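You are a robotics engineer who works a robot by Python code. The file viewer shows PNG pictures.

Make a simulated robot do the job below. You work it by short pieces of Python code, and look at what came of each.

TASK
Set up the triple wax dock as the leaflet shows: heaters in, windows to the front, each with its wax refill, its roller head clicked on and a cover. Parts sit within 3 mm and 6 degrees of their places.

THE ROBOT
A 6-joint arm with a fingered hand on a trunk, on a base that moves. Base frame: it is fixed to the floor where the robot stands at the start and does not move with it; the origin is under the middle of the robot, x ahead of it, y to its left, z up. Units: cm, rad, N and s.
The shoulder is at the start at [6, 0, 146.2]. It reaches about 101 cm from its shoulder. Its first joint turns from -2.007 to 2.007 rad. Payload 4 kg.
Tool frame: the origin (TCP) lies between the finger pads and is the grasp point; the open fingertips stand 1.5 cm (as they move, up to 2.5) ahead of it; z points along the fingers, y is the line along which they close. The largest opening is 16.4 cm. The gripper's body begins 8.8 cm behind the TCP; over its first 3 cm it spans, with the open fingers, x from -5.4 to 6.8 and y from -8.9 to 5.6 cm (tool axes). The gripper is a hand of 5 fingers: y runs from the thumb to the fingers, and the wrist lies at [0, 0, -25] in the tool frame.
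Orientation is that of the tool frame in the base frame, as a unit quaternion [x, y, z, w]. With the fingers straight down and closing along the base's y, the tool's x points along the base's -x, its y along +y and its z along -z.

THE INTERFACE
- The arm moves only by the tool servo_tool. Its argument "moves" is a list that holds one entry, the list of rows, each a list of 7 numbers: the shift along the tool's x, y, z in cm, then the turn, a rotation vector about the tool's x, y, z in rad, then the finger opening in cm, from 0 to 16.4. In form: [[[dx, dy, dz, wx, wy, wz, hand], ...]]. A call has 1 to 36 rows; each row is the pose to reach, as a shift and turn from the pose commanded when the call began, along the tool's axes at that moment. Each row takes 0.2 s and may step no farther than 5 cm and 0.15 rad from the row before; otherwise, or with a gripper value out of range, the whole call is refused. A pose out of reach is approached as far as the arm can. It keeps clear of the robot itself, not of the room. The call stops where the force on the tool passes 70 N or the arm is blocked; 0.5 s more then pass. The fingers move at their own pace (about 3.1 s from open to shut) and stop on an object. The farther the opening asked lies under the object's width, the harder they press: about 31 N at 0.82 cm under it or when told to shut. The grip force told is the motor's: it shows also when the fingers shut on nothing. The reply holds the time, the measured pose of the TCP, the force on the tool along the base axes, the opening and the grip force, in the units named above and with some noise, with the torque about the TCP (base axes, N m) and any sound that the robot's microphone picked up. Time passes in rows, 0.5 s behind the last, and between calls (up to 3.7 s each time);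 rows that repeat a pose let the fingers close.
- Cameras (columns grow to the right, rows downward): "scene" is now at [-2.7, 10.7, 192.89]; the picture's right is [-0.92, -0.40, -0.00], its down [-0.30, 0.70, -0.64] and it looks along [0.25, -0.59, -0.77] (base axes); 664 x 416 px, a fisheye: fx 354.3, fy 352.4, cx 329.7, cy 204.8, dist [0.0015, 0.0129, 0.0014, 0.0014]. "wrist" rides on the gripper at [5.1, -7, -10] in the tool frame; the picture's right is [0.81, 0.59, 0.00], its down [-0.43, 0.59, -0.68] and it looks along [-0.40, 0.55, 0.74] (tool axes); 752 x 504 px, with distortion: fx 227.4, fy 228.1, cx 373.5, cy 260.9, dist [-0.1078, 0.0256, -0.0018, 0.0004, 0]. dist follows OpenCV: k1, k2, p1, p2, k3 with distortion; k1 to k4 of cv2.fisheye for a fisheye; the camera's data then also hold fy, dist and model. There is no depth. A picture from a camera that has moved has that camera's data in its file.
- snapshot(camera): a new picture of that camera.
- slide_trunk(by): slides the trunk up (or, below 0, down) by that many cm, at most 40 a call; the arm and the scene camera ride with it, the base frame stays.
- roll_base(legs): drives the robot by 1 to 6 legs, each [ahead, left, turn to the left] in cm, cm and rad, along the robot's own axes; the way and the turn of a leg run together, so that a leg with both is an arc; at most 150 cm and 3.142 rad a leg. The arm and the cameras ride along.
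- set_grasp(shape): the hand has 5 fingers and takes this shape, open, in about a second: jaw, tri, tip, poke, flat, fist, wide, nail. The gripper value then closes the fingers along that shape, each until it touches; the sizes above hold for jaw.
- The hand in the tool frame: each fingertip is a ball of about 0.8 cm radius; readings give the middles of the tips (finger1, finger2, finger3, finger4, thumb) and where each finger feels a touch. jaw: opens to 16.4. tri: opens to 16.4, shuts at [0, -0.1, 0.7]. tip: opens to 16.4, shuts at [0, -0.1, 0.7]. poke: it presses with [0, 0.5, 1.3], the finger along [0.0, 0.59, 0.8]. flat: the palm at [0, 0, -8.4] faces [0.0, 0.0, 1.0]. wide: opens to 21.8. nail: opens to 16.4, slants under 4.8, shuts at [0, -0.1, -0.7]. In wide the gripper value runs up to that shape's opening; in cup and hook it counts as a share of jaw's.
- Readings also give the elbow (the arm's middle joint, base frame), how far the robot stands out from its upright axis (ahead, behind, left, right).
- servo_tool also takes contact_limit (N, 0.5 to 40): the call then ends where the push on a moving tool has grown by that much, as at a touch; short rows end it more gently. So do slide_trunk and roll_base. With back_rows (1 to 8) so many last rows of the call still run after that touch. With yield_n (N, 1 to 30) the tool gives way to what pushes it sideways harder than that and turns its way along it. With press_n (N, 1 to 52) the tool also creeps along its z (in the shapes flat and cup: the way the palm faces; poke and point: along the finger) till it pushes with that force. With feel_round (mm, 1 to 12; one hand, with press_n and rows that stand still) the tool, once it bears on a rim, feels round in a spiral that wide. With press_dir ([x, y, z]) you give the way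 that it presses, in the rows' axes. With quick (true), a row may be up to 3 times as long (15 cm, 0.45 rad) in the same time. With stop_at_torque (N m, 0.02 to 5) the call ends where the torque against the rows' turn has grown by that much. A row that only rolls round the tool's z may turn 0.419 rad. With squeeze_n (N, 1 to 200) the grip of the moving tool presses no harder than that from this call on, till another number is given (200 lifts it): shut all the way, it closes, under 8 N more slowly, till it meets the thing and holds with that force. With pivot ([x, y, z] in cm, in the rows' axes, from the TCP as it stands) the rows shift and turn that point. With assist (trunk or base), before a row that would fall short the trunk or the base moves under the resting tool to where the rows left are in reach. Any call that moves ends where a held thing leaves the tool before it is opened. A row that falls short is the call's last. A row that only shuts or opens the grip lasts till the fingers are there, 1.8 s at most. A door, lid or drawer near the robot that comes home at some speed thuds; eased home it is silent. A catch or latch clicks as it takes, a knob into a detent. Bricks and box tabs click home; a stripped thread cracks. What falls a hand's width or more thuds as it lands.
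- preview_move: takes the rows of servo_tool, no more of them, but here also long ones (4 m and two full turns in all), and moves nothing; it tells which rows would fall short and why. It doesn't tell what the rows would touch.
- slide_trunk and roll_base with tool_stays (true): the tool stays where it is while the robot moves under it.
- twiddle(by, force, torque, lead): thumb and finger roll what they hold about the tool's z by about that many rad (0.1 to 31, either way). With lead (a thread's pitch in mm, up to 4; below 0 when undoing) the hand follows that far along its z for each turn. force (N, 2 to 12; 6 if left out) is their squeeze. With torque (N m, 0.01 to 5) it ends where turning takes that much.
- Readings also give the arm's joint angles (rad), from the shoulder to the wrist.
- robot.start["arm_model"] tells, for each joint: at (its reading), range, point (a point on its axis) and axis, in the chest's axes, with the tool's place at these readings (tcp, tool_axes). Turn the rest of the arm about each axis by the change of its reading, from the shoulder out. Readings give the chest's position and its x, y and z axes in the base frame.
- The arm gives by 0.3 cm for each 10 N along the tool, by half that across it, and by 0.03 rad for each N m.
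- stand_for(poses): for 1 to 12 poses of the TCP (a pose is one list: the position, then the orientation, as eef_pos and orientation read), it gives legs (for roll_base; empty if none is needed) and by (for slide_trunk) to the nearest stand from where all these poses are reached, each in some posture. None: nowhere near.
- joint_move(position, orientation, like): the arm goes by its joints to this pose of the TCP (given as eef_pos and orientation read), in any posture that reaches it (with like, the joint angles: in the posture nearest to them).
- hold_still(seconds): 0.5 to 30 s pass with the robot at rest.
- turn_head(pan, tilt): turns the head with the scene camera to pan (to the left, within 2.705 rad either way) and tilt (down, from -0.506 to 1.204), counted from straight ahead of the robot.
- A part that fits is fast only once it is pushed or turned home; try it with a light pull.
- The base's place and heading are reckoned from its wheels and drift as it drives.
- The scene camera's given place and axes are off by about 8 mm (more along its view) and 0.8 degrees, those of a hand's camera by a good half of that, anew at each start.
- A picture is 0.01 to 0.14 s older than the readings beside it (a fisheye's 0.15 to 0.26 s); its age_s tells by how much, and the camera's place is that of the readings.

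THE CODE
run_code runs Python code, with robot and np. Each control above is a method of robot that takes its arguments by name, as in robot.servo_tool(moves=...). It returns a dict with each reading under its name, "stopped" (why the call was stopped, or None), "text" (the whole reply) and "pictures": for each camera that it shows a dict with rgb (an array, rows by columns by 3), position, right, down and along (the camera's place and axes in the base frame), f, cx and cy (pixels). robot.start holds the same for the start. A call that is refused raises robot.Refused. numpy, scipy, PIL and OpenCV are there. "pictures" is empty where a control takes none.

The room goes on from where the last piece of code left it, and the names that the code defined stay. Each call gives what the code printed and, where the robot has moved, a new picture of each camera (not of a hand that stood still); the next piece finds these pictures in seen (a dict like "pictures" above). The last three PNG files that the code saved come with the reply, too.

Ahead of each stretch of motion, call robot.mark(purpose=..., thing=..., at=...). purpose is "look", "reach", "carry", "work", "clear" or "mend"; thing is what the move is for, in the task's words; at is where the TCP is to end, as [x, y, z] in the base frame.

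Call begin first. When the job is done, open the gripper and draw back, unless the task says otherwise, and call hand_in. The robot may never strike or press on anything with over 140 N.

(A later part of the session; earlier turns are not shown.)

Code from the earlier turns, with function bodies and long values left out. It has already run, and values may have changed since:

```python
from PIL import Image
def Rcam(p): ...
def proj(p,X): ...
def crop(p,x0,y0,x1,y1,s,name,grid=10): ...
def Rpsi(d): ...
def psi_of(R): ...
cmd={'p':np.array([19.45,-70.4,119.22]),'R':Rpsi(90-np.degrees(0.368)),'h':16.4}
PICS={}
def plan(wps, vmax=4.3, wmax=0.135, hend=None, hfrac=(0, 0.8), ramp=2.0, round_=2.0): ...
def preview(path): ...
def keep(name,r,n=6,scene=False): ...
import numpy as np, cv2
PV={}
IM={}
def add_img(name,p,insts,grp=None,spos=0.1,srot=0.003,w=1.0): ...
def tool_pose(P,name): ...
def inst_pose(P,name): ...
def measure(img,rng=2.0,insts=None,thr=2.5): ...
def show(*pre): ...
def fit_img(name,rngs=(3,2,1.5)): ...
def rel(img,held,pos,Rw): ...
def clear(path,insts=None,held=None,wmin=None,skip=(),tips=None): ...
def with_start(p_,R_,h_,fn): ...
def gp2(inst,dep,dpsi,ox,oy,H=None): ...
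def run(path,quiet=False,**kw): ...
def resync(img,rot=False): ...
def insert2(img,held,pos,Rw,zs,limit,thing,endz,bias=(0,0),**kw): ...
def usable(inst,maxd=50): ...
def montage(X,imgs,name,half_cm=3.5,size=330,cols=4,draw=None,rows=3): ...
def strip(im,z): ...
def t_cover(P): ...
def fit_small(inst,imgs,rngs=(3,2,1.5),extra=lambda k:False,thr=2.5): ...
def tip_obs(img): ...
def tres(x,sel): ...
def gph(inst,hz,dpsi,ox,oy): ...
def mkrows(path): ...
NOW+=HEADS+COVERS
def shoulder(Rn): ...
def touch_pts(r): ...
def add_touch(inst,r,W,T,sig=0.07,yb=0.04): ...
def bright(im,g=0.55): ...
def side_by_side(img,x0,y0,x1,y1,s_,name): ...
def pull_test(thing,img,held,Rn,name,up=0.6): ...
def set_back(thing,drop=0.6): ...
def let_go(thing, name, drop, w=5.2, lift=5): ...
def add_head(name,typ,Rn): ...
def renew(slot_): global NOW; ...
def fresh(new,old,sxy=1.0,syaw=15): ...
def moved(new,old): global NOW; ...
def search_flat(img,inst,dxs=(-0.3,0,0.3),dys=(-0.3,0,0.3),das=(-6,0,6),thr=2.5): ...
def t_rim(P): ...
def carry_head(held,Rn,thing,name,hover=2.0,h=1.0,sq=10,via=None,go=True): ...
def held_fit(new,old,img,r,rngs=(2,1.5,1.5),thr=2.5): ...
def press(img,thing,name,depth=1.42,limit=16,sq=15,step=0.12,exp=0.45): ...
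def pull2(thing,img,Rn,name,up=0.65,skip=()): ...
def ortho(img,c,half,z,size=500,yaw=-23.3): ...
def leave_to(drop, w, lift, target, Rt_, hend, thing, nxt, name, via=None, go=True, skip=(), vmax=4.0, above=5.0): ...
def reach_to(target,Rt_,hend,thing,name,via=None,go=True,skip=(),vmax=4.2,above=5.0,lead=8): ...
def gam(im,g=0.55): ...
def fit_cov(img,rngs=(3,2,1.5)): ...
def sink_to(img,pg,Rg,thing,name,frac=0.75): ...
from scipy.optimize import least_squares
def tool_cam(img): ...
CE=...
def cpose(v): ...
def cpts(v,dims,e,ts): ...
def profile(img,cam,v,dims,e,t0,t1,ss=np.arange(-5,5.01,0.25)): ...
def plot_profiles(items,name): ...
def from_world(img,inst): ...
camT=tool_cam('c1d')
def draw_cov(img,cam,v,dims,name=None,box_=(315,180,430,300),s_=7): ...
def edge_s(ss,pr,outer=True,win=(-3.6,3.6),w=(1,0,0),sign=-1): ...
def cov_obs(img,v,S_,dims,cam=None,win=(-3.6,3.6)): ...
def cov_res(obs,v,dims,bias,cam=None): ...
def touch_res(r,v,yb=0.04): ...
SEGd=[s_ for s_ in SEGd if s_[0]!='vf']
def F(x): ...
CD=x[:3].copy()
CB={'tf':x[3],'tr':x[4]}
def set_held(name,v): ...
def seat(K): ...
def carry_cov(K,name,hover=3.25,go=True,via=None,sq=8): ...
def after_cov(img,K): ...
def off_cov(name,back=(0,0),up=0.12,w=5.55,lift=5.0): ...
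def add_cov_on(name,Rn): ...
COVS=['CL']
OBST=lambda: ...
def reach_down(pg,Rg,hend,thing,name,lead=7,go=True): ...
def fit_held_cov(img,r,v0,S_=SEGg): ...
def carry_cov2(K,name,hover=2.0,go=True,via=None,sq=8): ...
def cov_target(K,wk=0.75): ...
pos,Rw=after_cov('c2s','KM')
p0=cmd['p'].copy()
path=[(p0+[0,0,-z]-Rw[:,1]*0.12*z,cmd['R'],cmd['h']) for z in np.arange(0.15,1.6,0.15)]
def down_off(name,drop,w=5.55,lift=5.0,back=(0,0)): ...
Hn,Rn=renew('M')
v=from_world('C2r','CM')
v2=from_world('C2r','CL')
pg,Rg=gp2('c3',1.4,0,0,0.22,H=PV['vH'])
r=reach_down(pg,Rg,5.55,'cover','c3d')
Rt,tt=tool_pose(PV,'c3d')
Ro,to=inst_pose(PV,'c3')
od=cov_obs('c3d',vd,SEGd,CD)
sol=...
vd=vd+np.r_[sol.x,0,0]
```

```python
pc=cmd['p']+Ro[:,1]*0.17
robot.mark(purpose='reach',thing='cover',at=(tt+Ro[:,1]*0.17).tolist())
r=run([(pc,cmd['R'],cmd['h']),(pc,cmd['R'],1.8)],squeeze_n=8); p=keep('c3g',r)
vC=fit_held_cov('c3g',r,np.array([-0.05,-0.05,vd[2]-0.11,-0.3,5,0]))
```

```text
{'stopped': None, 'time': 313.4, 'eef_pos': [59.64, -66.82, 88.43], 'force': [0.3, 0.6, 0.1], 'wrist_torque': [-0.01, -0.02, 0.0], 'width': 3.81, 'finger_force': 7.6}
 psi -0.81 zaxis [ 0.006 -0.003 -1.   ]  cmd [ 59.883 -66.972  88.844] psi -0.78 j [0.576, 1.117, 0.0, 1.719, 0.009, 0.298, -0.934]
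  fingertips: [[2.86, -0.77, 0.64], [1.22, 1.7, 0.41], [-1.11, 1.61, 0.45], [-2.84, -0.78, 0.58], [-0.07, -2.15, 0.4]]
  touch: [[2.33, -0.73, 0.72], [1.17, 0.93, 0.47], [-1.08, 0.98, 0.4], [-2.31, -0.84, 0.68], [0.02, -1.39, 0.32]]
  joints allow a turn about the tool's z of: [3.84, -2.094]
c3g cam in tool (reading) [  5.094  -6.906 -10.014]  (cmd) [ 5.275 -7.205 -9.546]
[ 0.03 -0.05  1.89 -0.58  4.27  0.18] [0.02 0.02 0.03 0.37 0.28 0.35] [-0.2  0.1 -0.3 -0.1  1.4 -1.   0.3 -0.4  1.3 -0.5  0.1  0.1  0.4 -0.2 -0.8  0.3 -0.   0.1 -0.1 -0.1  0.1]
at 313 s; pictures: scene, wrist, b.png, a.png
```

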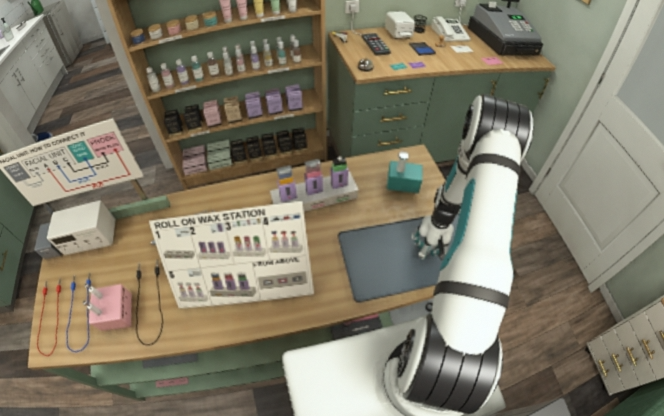

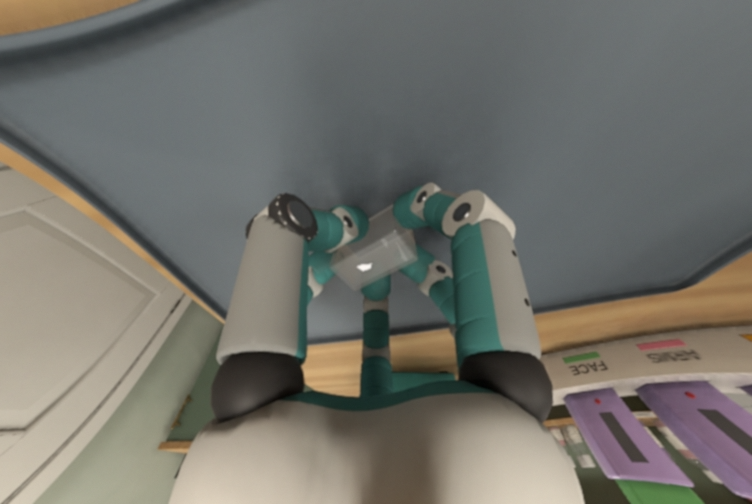

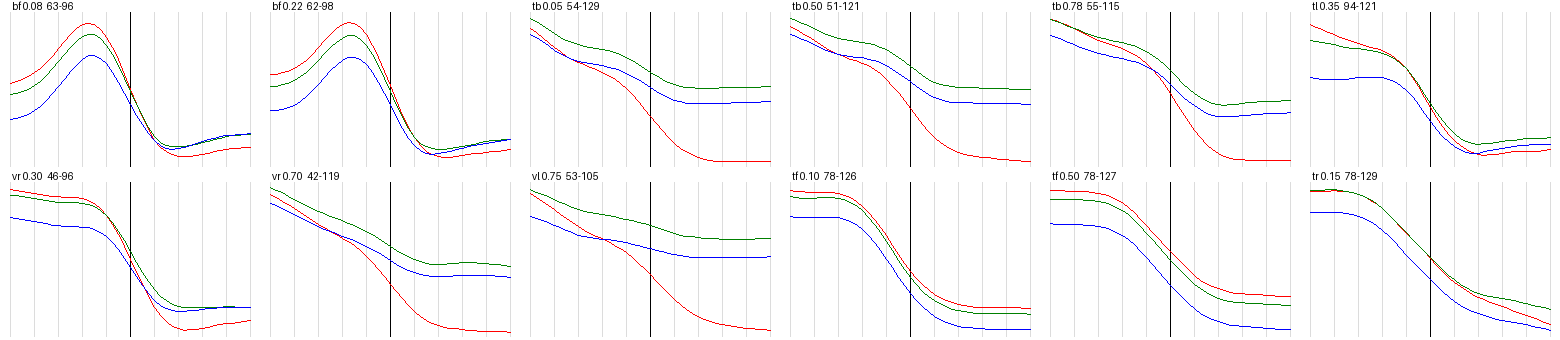

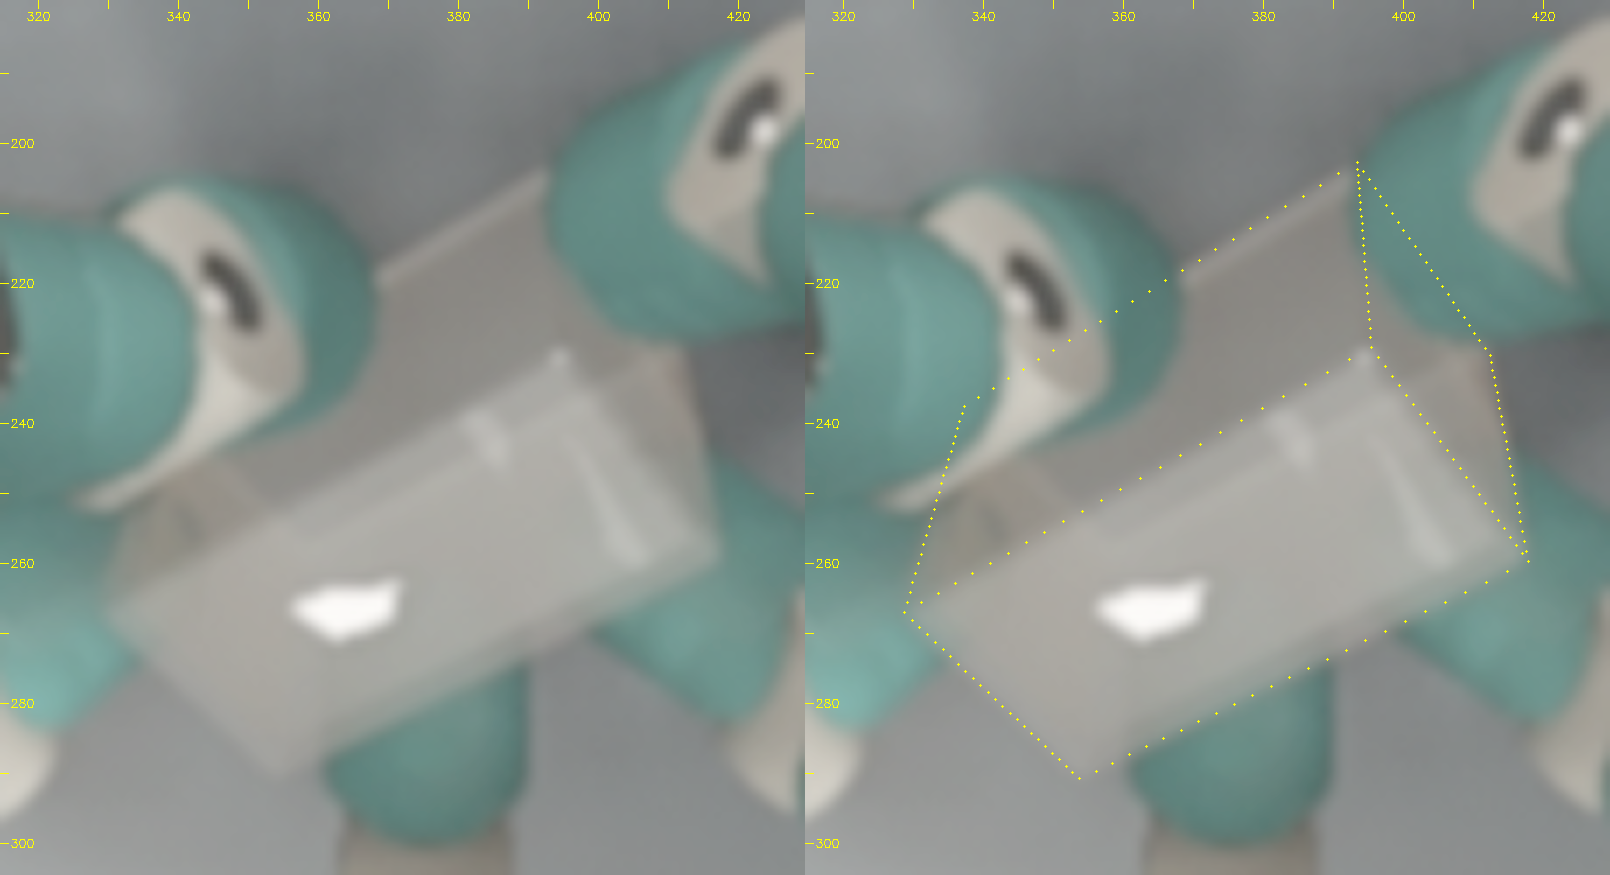

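```python
set_held('cv',vC); NOW.remove('c3'); show('KR.','RRx','HRx')
r=carry_cov2('KR','c3p',hover=2.05)
pos,Rw=after_cov('c3p','KR'); show('KR.','RRx','HRx')
IM['c3p']['insts'].append('KR'); measure('c3p',1.5,['KR']); side_by_side('c3p',310,150,440,240,6,'c.png'); IM['c3p']['insts'].remove('KR'); measure('c3p',1.5)
```

```text
KR.0=0.060(0.03) KR.1=-0.012(0.02) KR.2=0.124(0.04) KR.3=0.886(0.56) KR.4=0.484(0.40) KR.5=-0.066(0.37)
RRx.0=-0.046(0.04) RRx.1=0.035(0.05) RRx.2=0.006(0.03) RRx.3=0.018(0.49) RRx.4=0.108(0.22) RRx.5=-0.098(0.23)
HRx.0=-0.027(0.03) HRx.1=0.007(0.03) HRx.2=-0.000(0.01) HRx.3=0.025(0.27) HRx.4=0.153(0.14) HRx.5=-0.012(0.15)
clearance {'tray': (0.8, 0), 'RRx': (1.3, 20, 6), 'CM': (1.81, 20, 0), 'RMxx': (3.79, 20, 0)}
21 rows: every row is in reach
fingertips at the last pose, as now bent (base frame): [[95.7, -54.5, 104.5], [97.6, -56.9, 104.7], [96.8, -59.0, 104.7], [94.0, -59.9, 104.7], [93.6, -56.9, 104.9]]
{'stopped': None, 'time': 318.7, 'eef_pos': [95.7, -57.52, 105.37], 'force': [0.5, -0.4, -0.2], 'wrist_torque': [-0.01, -0.01, 0.01], 'width': 3.78, 'finger_force': 7.9}
 psi -17.41 zaxis [-0.055  0.014 -0.998]  cmd [ 95.865 -57.561 105.368] psi -17.04 j [0.072, 1.307, 0.0, 0.712, -0.012, 1.176, -0.129]
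  fingertips: [[2.89, -0.93, 0.75], [1.23, 1.61, 0.43], [-1.11, 1.61, 0.45], [-2.8, -0.9, 0.58], [-0.07, -2.15, 0.4]]
  touch: [[2.36, -0.91, 0.68], [1.17, 0.94, 0.43], [-1.12, 1.01, 0.35], [-2.4, -0.95, 0.62], [0.05, -1.39, 0.44]]
  joints allow a turn about the tool's z of: [3.142, -2.793]
c3p cam in tool (reading) [ 5.098 -6.979 -9.885]  (cmd) [ 5.116 -7.168 -9.849]
held underside vs target: offset [ 0.013 -0.174  1.967] turn deg [ 0.753  0.041 -0.253]
KR.0=0.065(0.03) KR.1=-0.015(0.02) KR.2=0.122(0.04) KR.3=1.075(0.53) KR.4=0.480(0.40) KR.5=-0.052(0.36)
RRx.0=-0.053(0.04) RRx.1=0.039(0.05) RRx.2=0.004(0.03) RRx.3=-0.155(0.42) RRx.4=0.130(0.22) RRx.5=-0.128(0.22)
HRx.0=-0.024(0.02) HRx.1=0.019(0.02) HRx.2=0.000(0.01) HRx.3=-0.051(0.23) HRx.4=0.177(0.13) HRx.5=0.009(0.14)
at 319 s; pictures: scene, wrist, b.png, a.png, c.png
```

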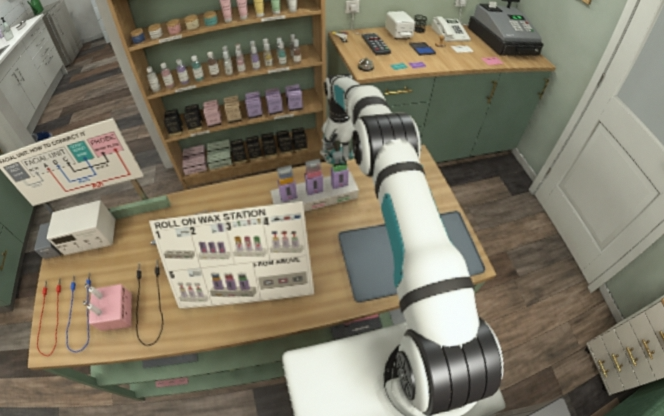

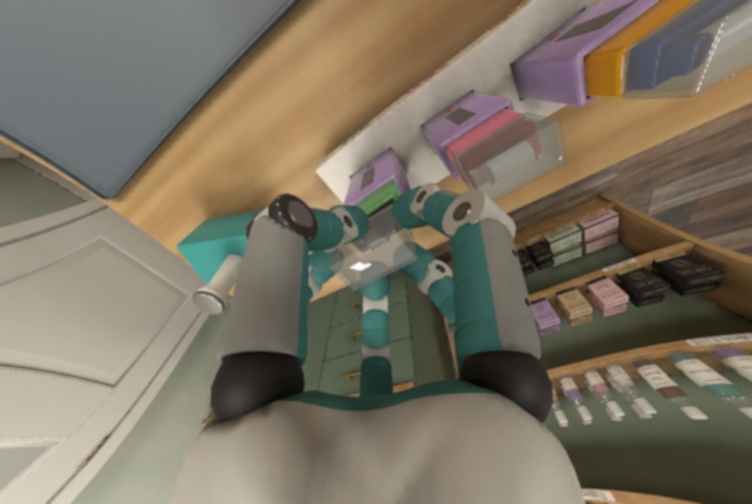

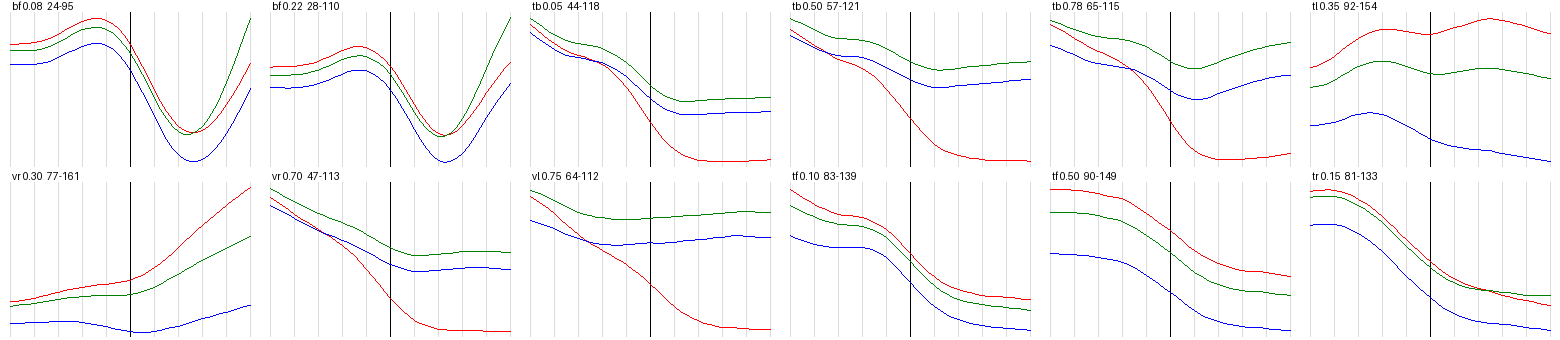

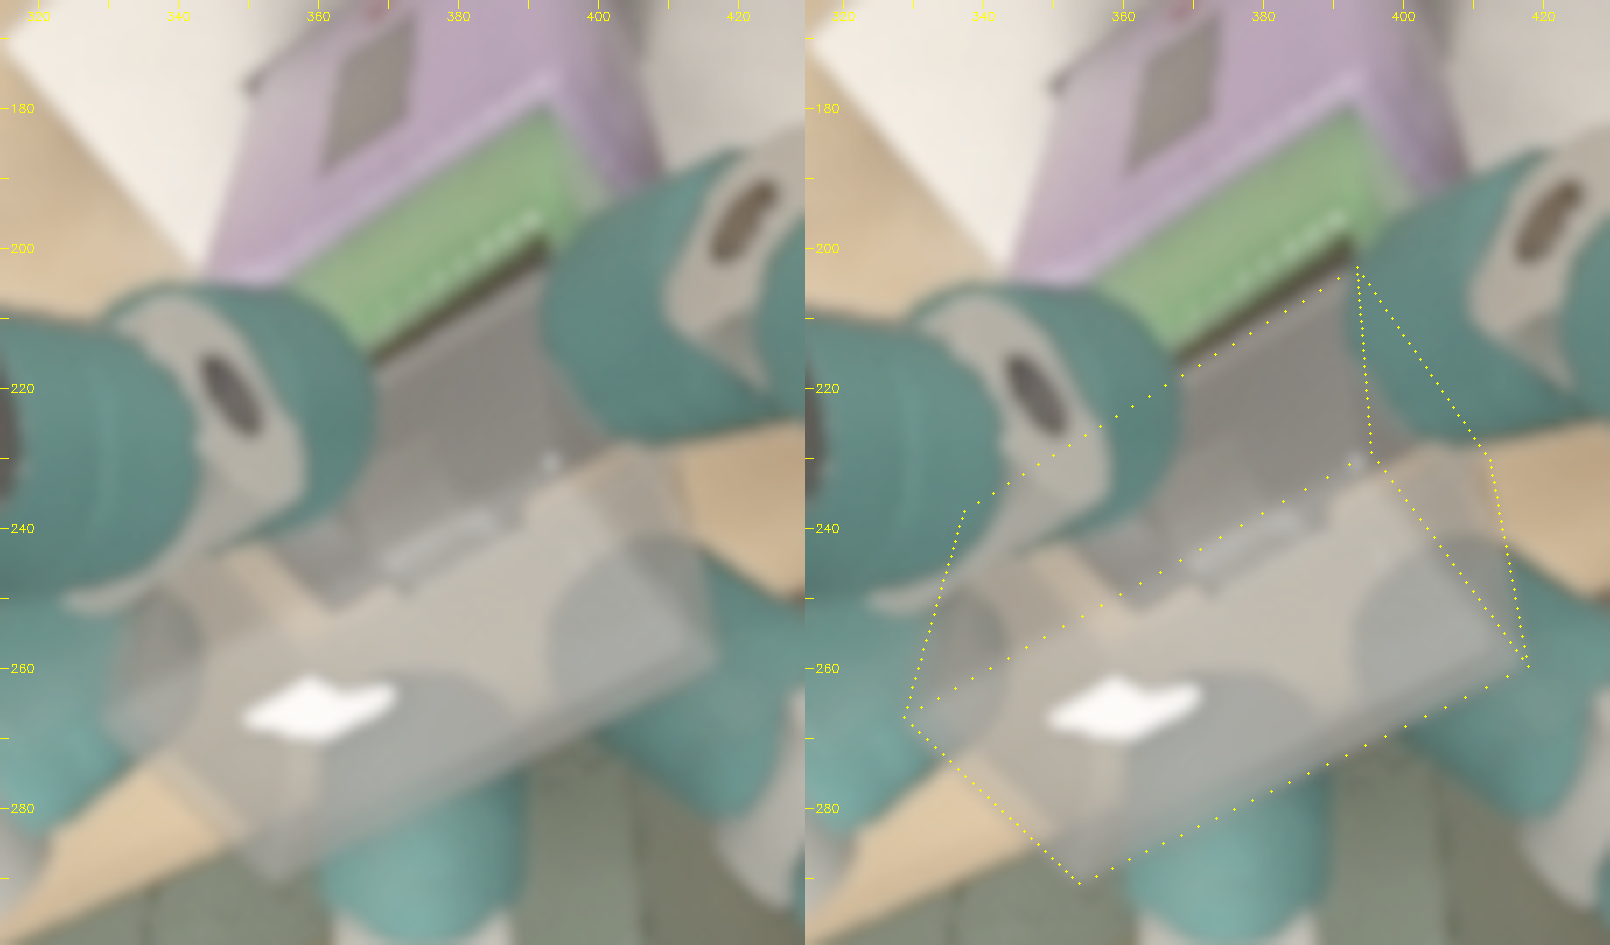

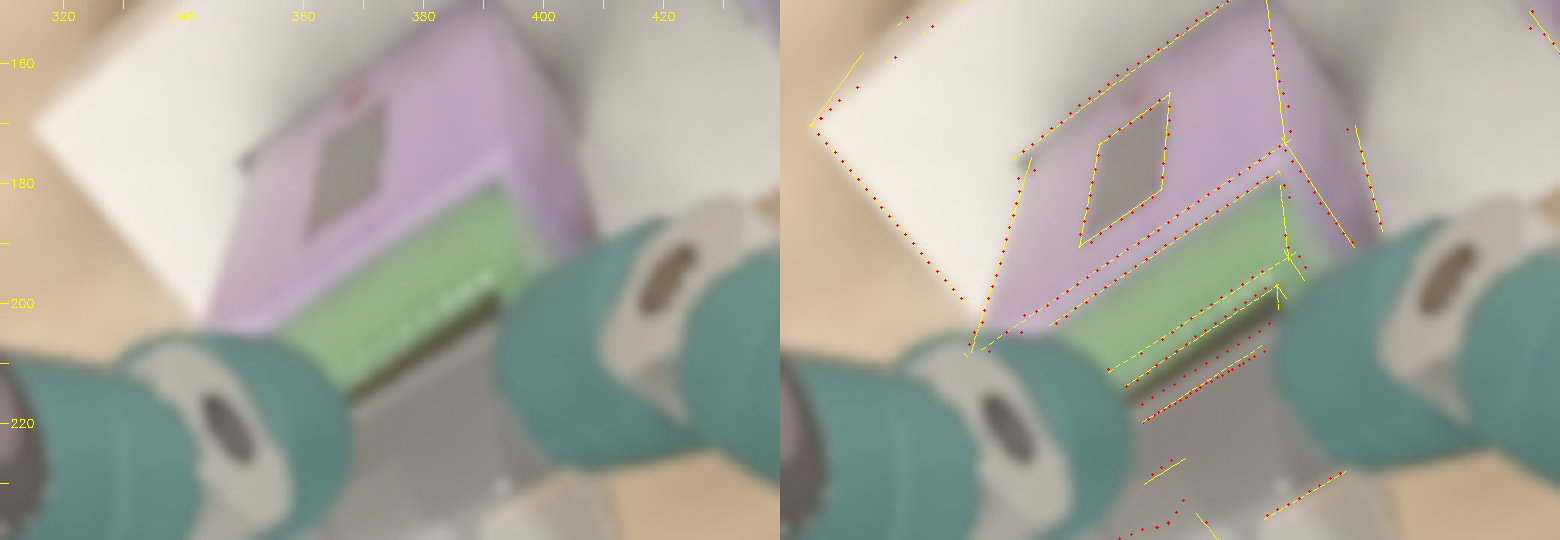

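```python
pos,Rw=cov_target('KR',0.6); rel('c3p','cv',pos,Rw)
r=insert2('c3p','cv',pos,Rw,[1.88,1.75,1.62,1.5,1.38,1.25,1.1,0.9,0.7,0.5,0.3,0.15,0.0,-0.15,-0.3,-0.45,-0.6,-0.75],6,'cover',0.0,bias=(0,-0.05))
keep('c3s',r); pos,Rw=after_cov('c3s','KR')
```

```text
held underside vs target: offset [ 0.011 -0.174  1.967] turn deg [ 0.753  0.036 -0.898]
18 rows: every row is in reach
fingertips at the last pose, as now bent (base frame): [[95.7, -54.6, 101.8], [97.7, -56.8, 102.0], [97.0, -59.0, 102.0], [94.1, -60.0, 102.0], [93.8, -56.9, 102.2]]
{'stopped': "stopped in row 16: the force on the tool changed by as much as was asked; the commanded pose now lies on the row's line, as far along as the tool got", 'time': 322.5, 'eef_pos': [95.8, -57.65, 103.37], 'force': [-0.6, -0.5, 2.5], 'wrist_torque': [0.0, -0.03, -0.01], 'width': 3.77, 'finger_force': 7.3}
 psi -16.45 zaxis [-0.066  0.018 -0.998]  cmd [ 95.8  -57.65 103.37] psi -16.14 j [0.07, 1.379, 0.0, 0.625, -0.012, 1.203, -0.145]
  fingertips: [[2.89, -0.93, 0.75], [1.23, 1.61, 0.43], [-1.11, 1.61, 0.45], [-2.8, -0.9, 0.58], [-0.07, -2.15, 0.4]]
  touch: [[2.33, -0.89, 0.7], [1.22, 0.99, 0.47], [-1.12, 0.99, 0.4], [-2.34, -0.91, 0.6], [0.03, -1.4, 0.34]]
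  joints allow a turn about the tool's z of: [3.142, -2.793]
  stopped in row 16: the force on the tool changed by as much as was asked; the commanded pose now lies on the row's line, as far along as the tool got
 sunk by -0.05
c3s cam in tool (reading) [ 5.359 -6.872 -9.98 ]  (cmd) [ 5.354 -6.911 -9.956]
held underside vs target: offset [-0.027  0.036  0.034] turn deg [0.114 0.237 0.971]
at 322 s; pictures: scene, wrist, b.png, a.png
```

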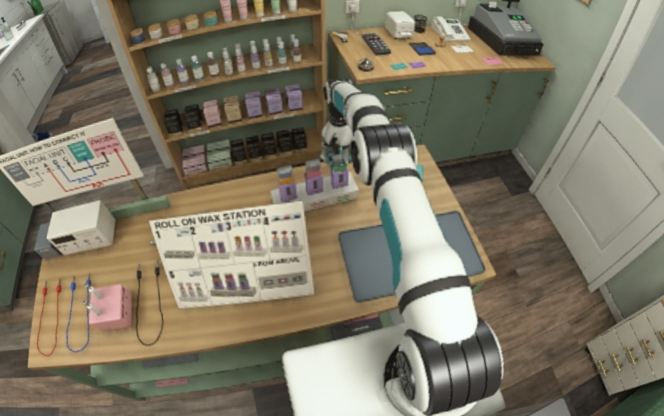

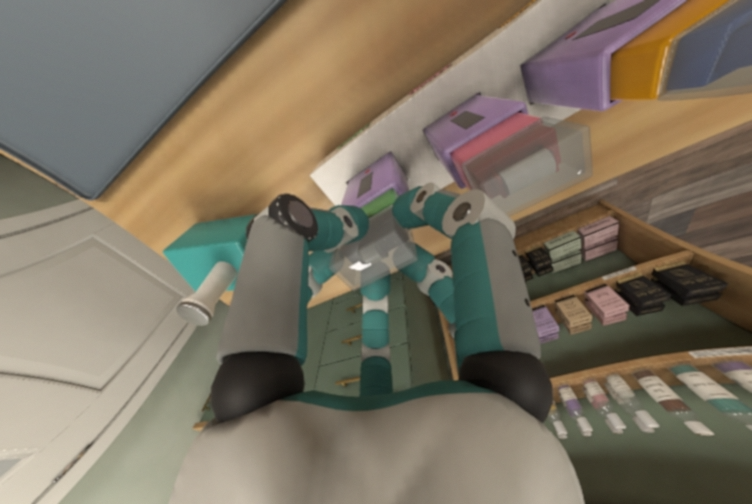

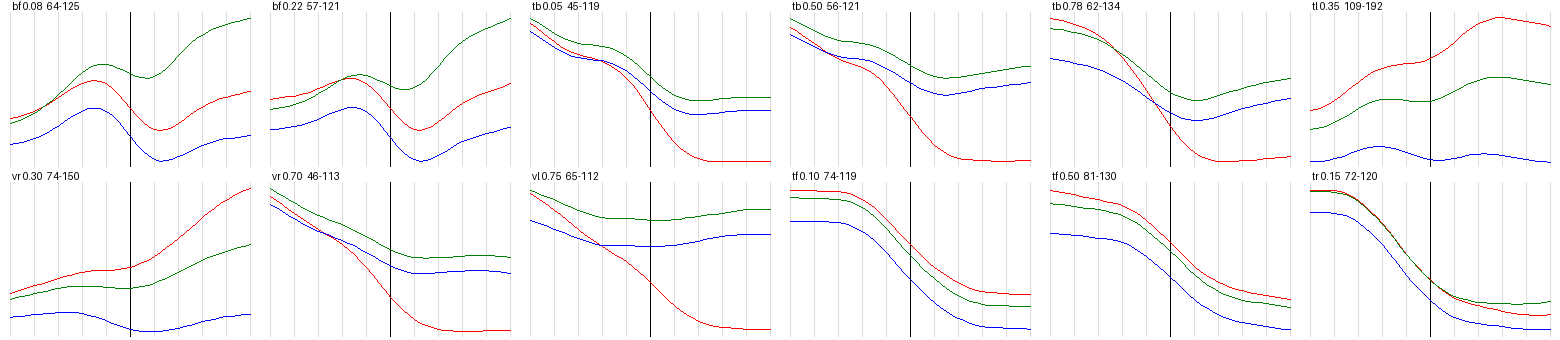

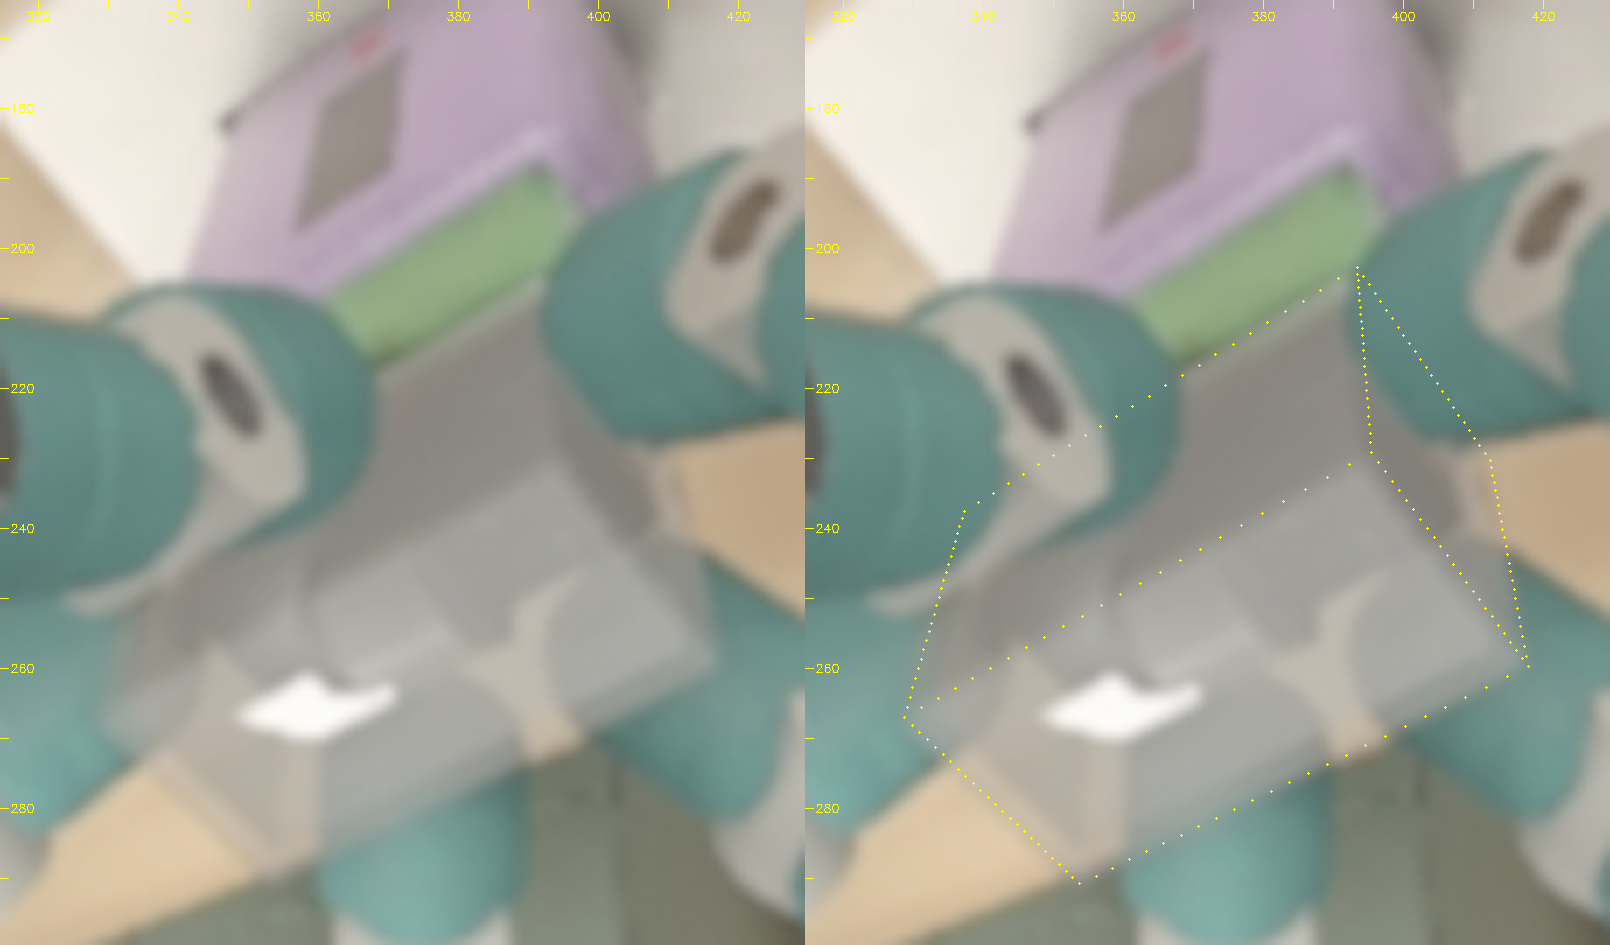

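```python
Rr=Rpsi(-17)
pts=[shoulder(n)[0]+[0,0,z] for n in('RLxx','RMxx','RRx') for z in(3,-8)]
for tp in [(80,-60,112),(80,-66,114),(84,-66,116),(78,-56,116),(76,-64,110),(82,-70,118),(86,-64,118)]:
    tp=np.array(tp,float); q=(np.array(pts)-tp)@Rr; uv=proj(camT,q); c_=(q-camT['position'])@Rcam(camT)
    print(tp,uv.round().astype(int).tolist(),hand_hides('KKr',c_,0).astype(int))
```

```text
[ 80. -60. 112.] [[708, 169], [600, 140], [584, 221], [529, 177], [500, 259], [469, 209]] [0 0 0 0 1 1]
[ 80. -66. 114.] [[867, 65], [646, 90], [634, 167], [561, 138], [540, 213], [497, 173]] [0 0 0 0 0 0]
[ 84. -66. 116.] [[805, 25], [620, 62], [604, 133], [538, 113], [512, 183], [475, 150]] [0 0 0 0 0 0]
[ 78. -56. 116.] [[615, 197], [557, 163], [537, 233], [500, 193], [471, 264], [450, 220]] [0 0 0 1 1 1]
[ 76. -64. 110.] [[923, 146], [665, 137], [658, 226], [578, 179], [559, 266], [513, 212]] [0 0 0 0 0 1]
[ 82. -70. 118.] [[949, -65], [658, 35], [642, 105], [564, 95], [544, 159], [501, 133]] [0 0 0 0 0 0]
[ 86. -64. 118.] [[688, 58], [581, 68], [561, 131], [510, 112], [479, 178], [452, 148]] [0 0 0 0 0 0]
at 322 s; pictures: none, as the robot has not moved
```

```python
resync('c3s'); p0=cmd['p'].copy(); R0=cmd['R']; tp=np.array([86,-64,118.])
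Hn,Rn=renew('R'); NOW.remove('KR'); add_cov_on('CR',Rn); COVS.append('CR')
B_=with_start(p0,R0,5.6,lambda:plan([(p0+[0,0,4.5],R0),(p0+[-0.5,-0.3,8],R0),(tp,Rr)],vmax=2.8,hend=9,hfrac=(0.45,0.9)))
with_start(p0,R0,5.6,lambda:clear(B_,OBST()))
path=[(p0,R0,5.6)]+B_
if preview(path):
    robot.mark(purpose='clear',thing='cover',at=tp.tolist())
    r=run(path); p=keep('END',r,n=8,scene=True)
    add_img('END',p,list(NOW)); fit_img('END',(3,2,1.5)); show('HLxx','HMxx','HRxx','RLxx','RMxx','RRxx','dock')
    box_=(430,20,720,220); s_=5
    c=np.ascontiguousarray(bright(crop(p,*box_,s_,None))); Image.fromarray(c.copy()).save('a.png')
    for n in COVS:
        v=from_world('END',n)
        for e in CE:
            for q in (proj(camT,cpts(v,CD,e,np.linspace(0,1,20)))-box_[:2]+.5)*s_: cv2.circle(c,(int(q[0]),int(q[1])),1,(255,255,0),-1)
    Image.fromarray(c).save('b.png')
    crop(PICS['END_s'],255,140,375,225,11,'c.png',grid=0)
```

```text
clearance {'CR': (0.22, 1, 0), 'CM': (0.86, 0, 0), 'RRxx': (1.01, 0, 0), 'RMxx': (2.34, 0, 0), 'HRxx': (3.15, 0, 1)}
11 rows: every row is in reach
fingertips at the last pose, as now bent (base frame): [[85.7, -61.0, 117.2], [87.6, -63.3, 117.5], [87.0, -65.4, 117.5], [84.1, -66.3, 117.3], [83.8, -63.3, 117.4]]
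{'stopped': None, 'time': 326.3, 'eef_pos': [85.58, -64.02, 117.82], 'force': [0.8, 0.3, -0.9], 'wrist_torque': [0.01, -0.03, 0.02], 'width': 8.94, 'finger_force': 0.0}
 psi -17.15 zaxis [ 0.003 -0.    -1.   ]  cmd [ 86. -64. 118.] psi -17.00 j [0.229, 0.846, 0.0, 1.241, 0.002, 1.049, -0.297]
  fingertips: [[4.99, -1.59, 0.56], [3.05, 4.12, 0.59], [-3.11, 4.24, 0.7], [-4.96, -1.66, 0.75], [0.01, -5.3, 0.66]]
  joints allow a turn about the tool's z of: [3.316, -2.618]
END cam in tool (reading) [ 5.311 -7.021 -9.967]  (cmd) [ 5.184 -7.43  -9.77 ]
HLxx.0=-0.054(0.02) HLxx.1=0.017(0.01) HLxx.2=-0.003(0.01) HLxx.3=0.440(0.13) HLxx.4=-0.088(0.08) HLxx.5=0.015(0.10)
HMxx.0=0.065(0.02) HMxx.1=0.041(0.02) HMxx.2=-0.003(0.01) HMxx.3=-0.156(0.24) HMxx.4=-0.060(0.13) HMxx.5=0.002(0.13)
HRxx.0=-0.046(0.04) HRxx.1=0.054(0.05) HRxx.2=0.000(0.01) HRxx.3=-0.561(1.10) HRxx.4=-0.079(0.19) HRxx.5=-0.021(0.19)
RLxx.0=0.004(0.04) RLxx.1=-0.033(0.04) RLxx.2=0.028(0.02) RLxx.3=-1.487(0.22) RLxx.4=-0.219(0.20) RLxx.5=-0.074(0.18)
RMxx.0=-0.028(0.04) RMxx.1=-0.039(0.05) RMxx.2=-0.001(0.02) RMxx.3=-0.575(0.41) RMxx.4=0.063(0.23) RMxx.5=-0.207(0.22)
RRxx.0=-0.037(0.06) RRxx.1=-0.002(0.07) RRxx.2=0.001(0.03) RRxx.3=-0.226(1.37) RRxx.4=-0.007(0.27) RRxx.5=-0.088(0.25)
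dock.0=98.481(0.02) dock.1=-48.987(0.02) dock.3=-17.650(0.03)
at 326 s; pictures: scene, wrist, a.png, b.png, c.png
```

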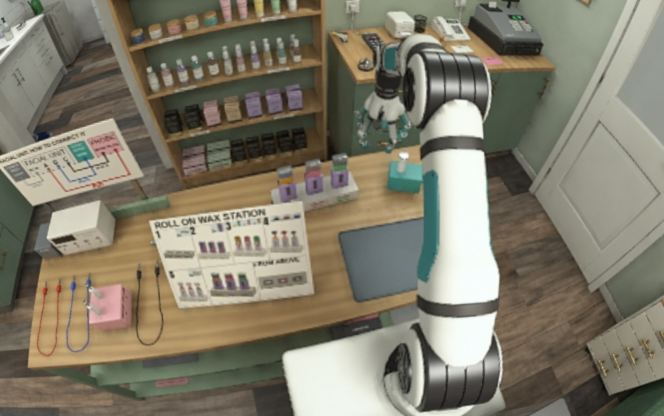

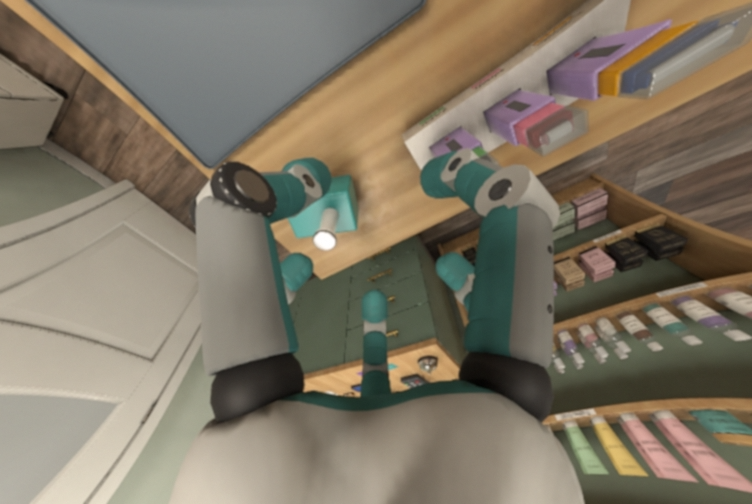

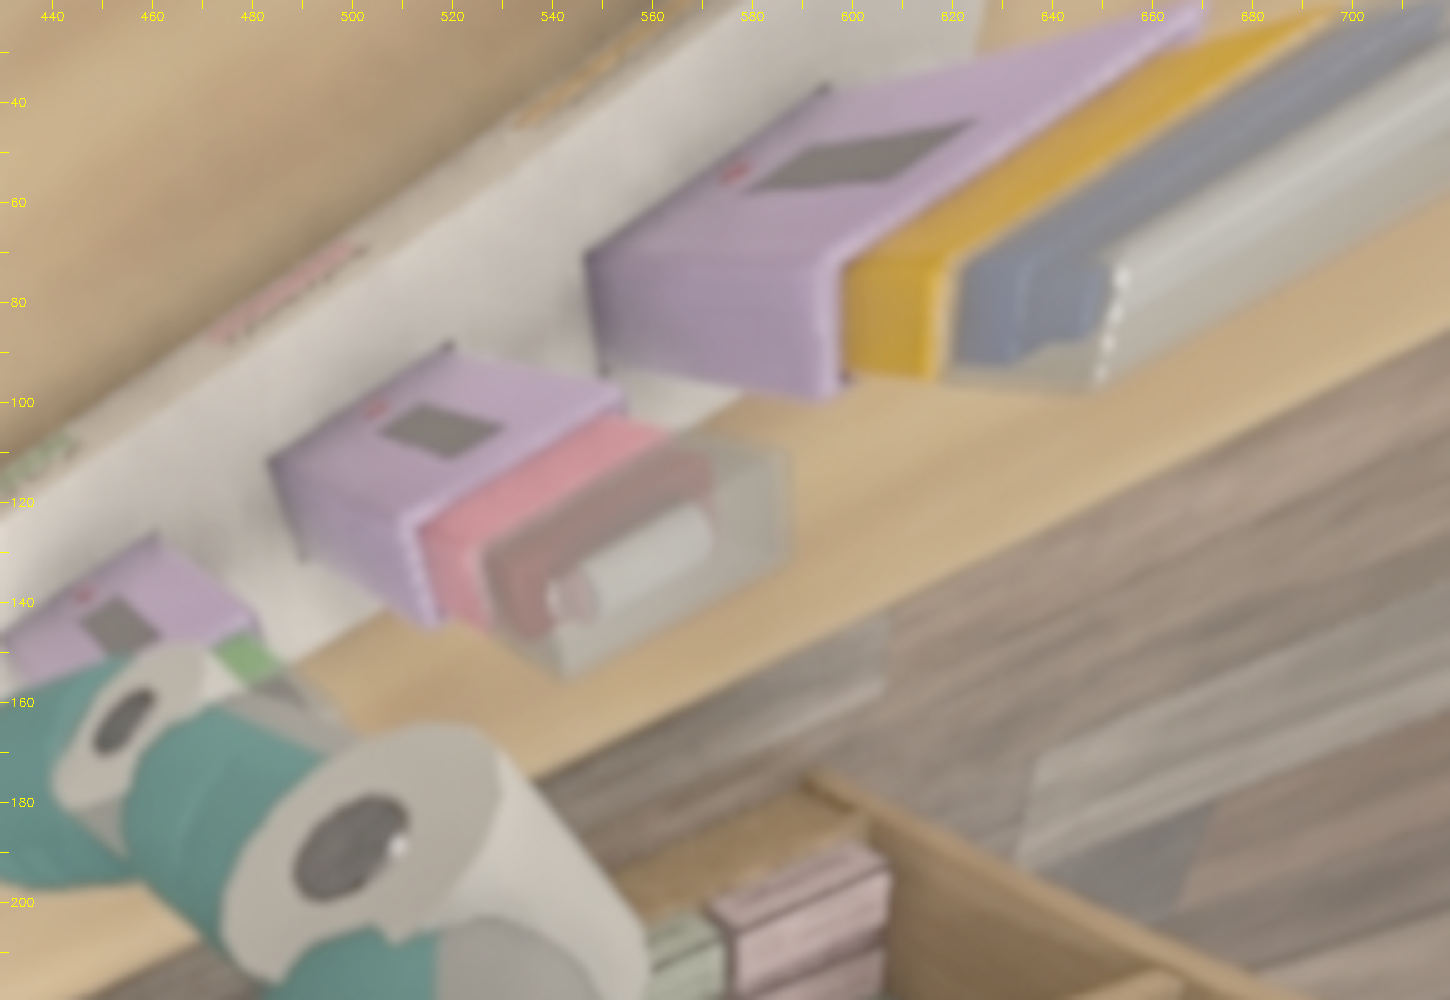

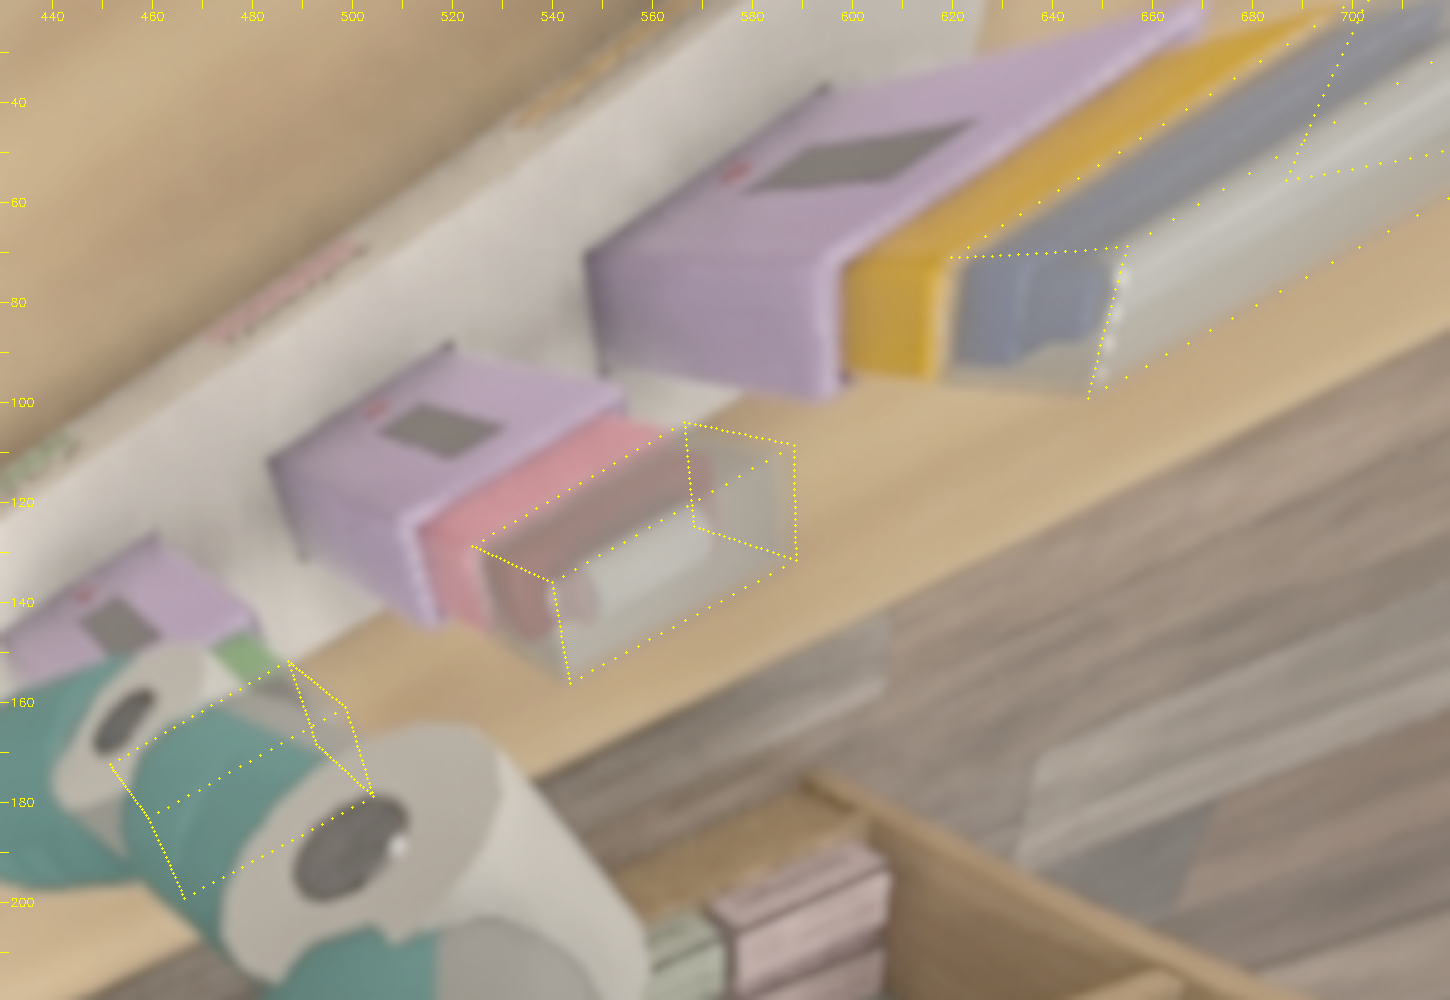

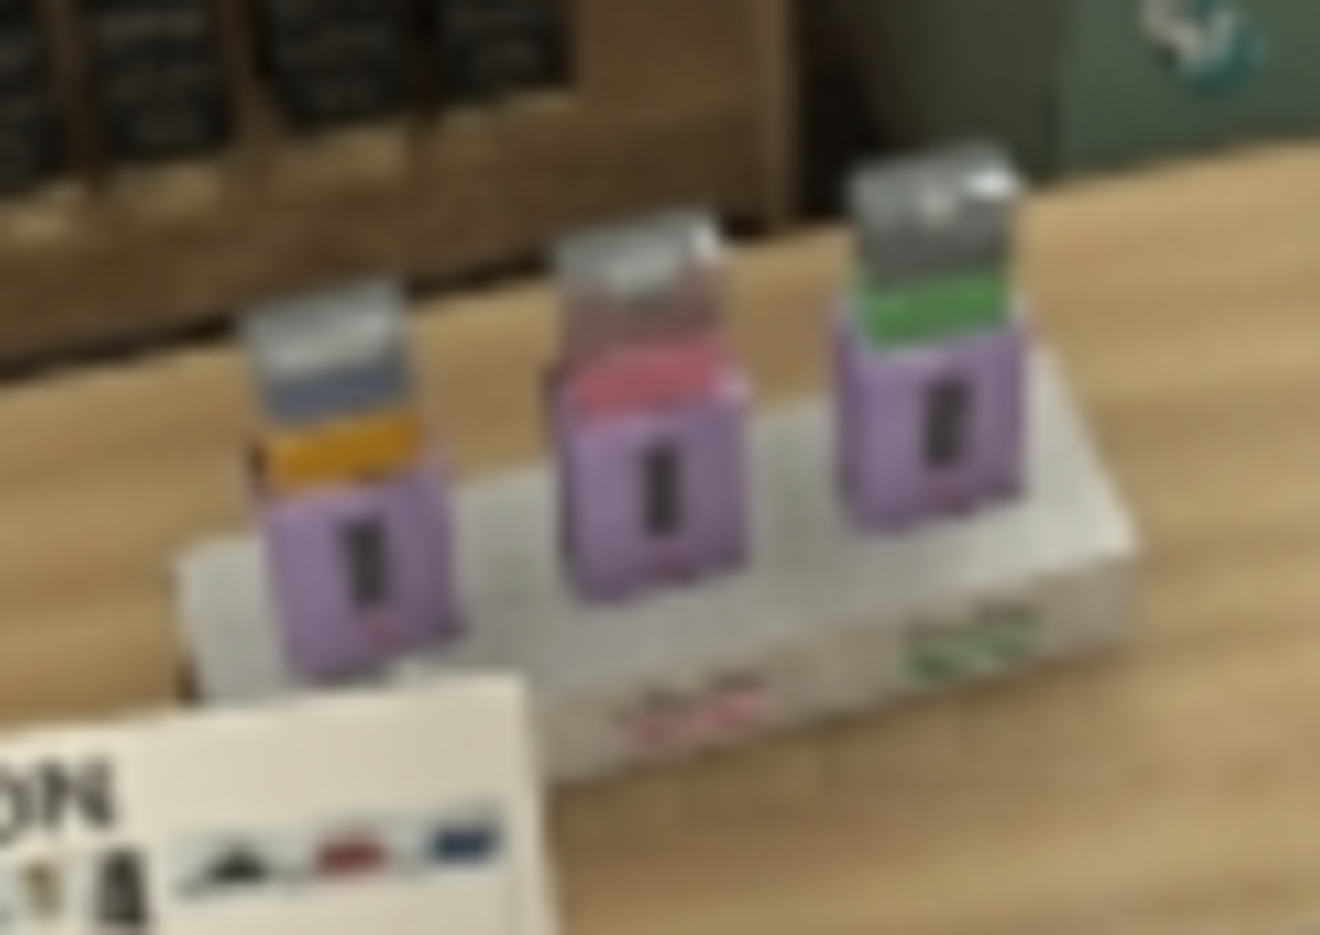

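Request:
hand_in()

```text
Handed in.
```

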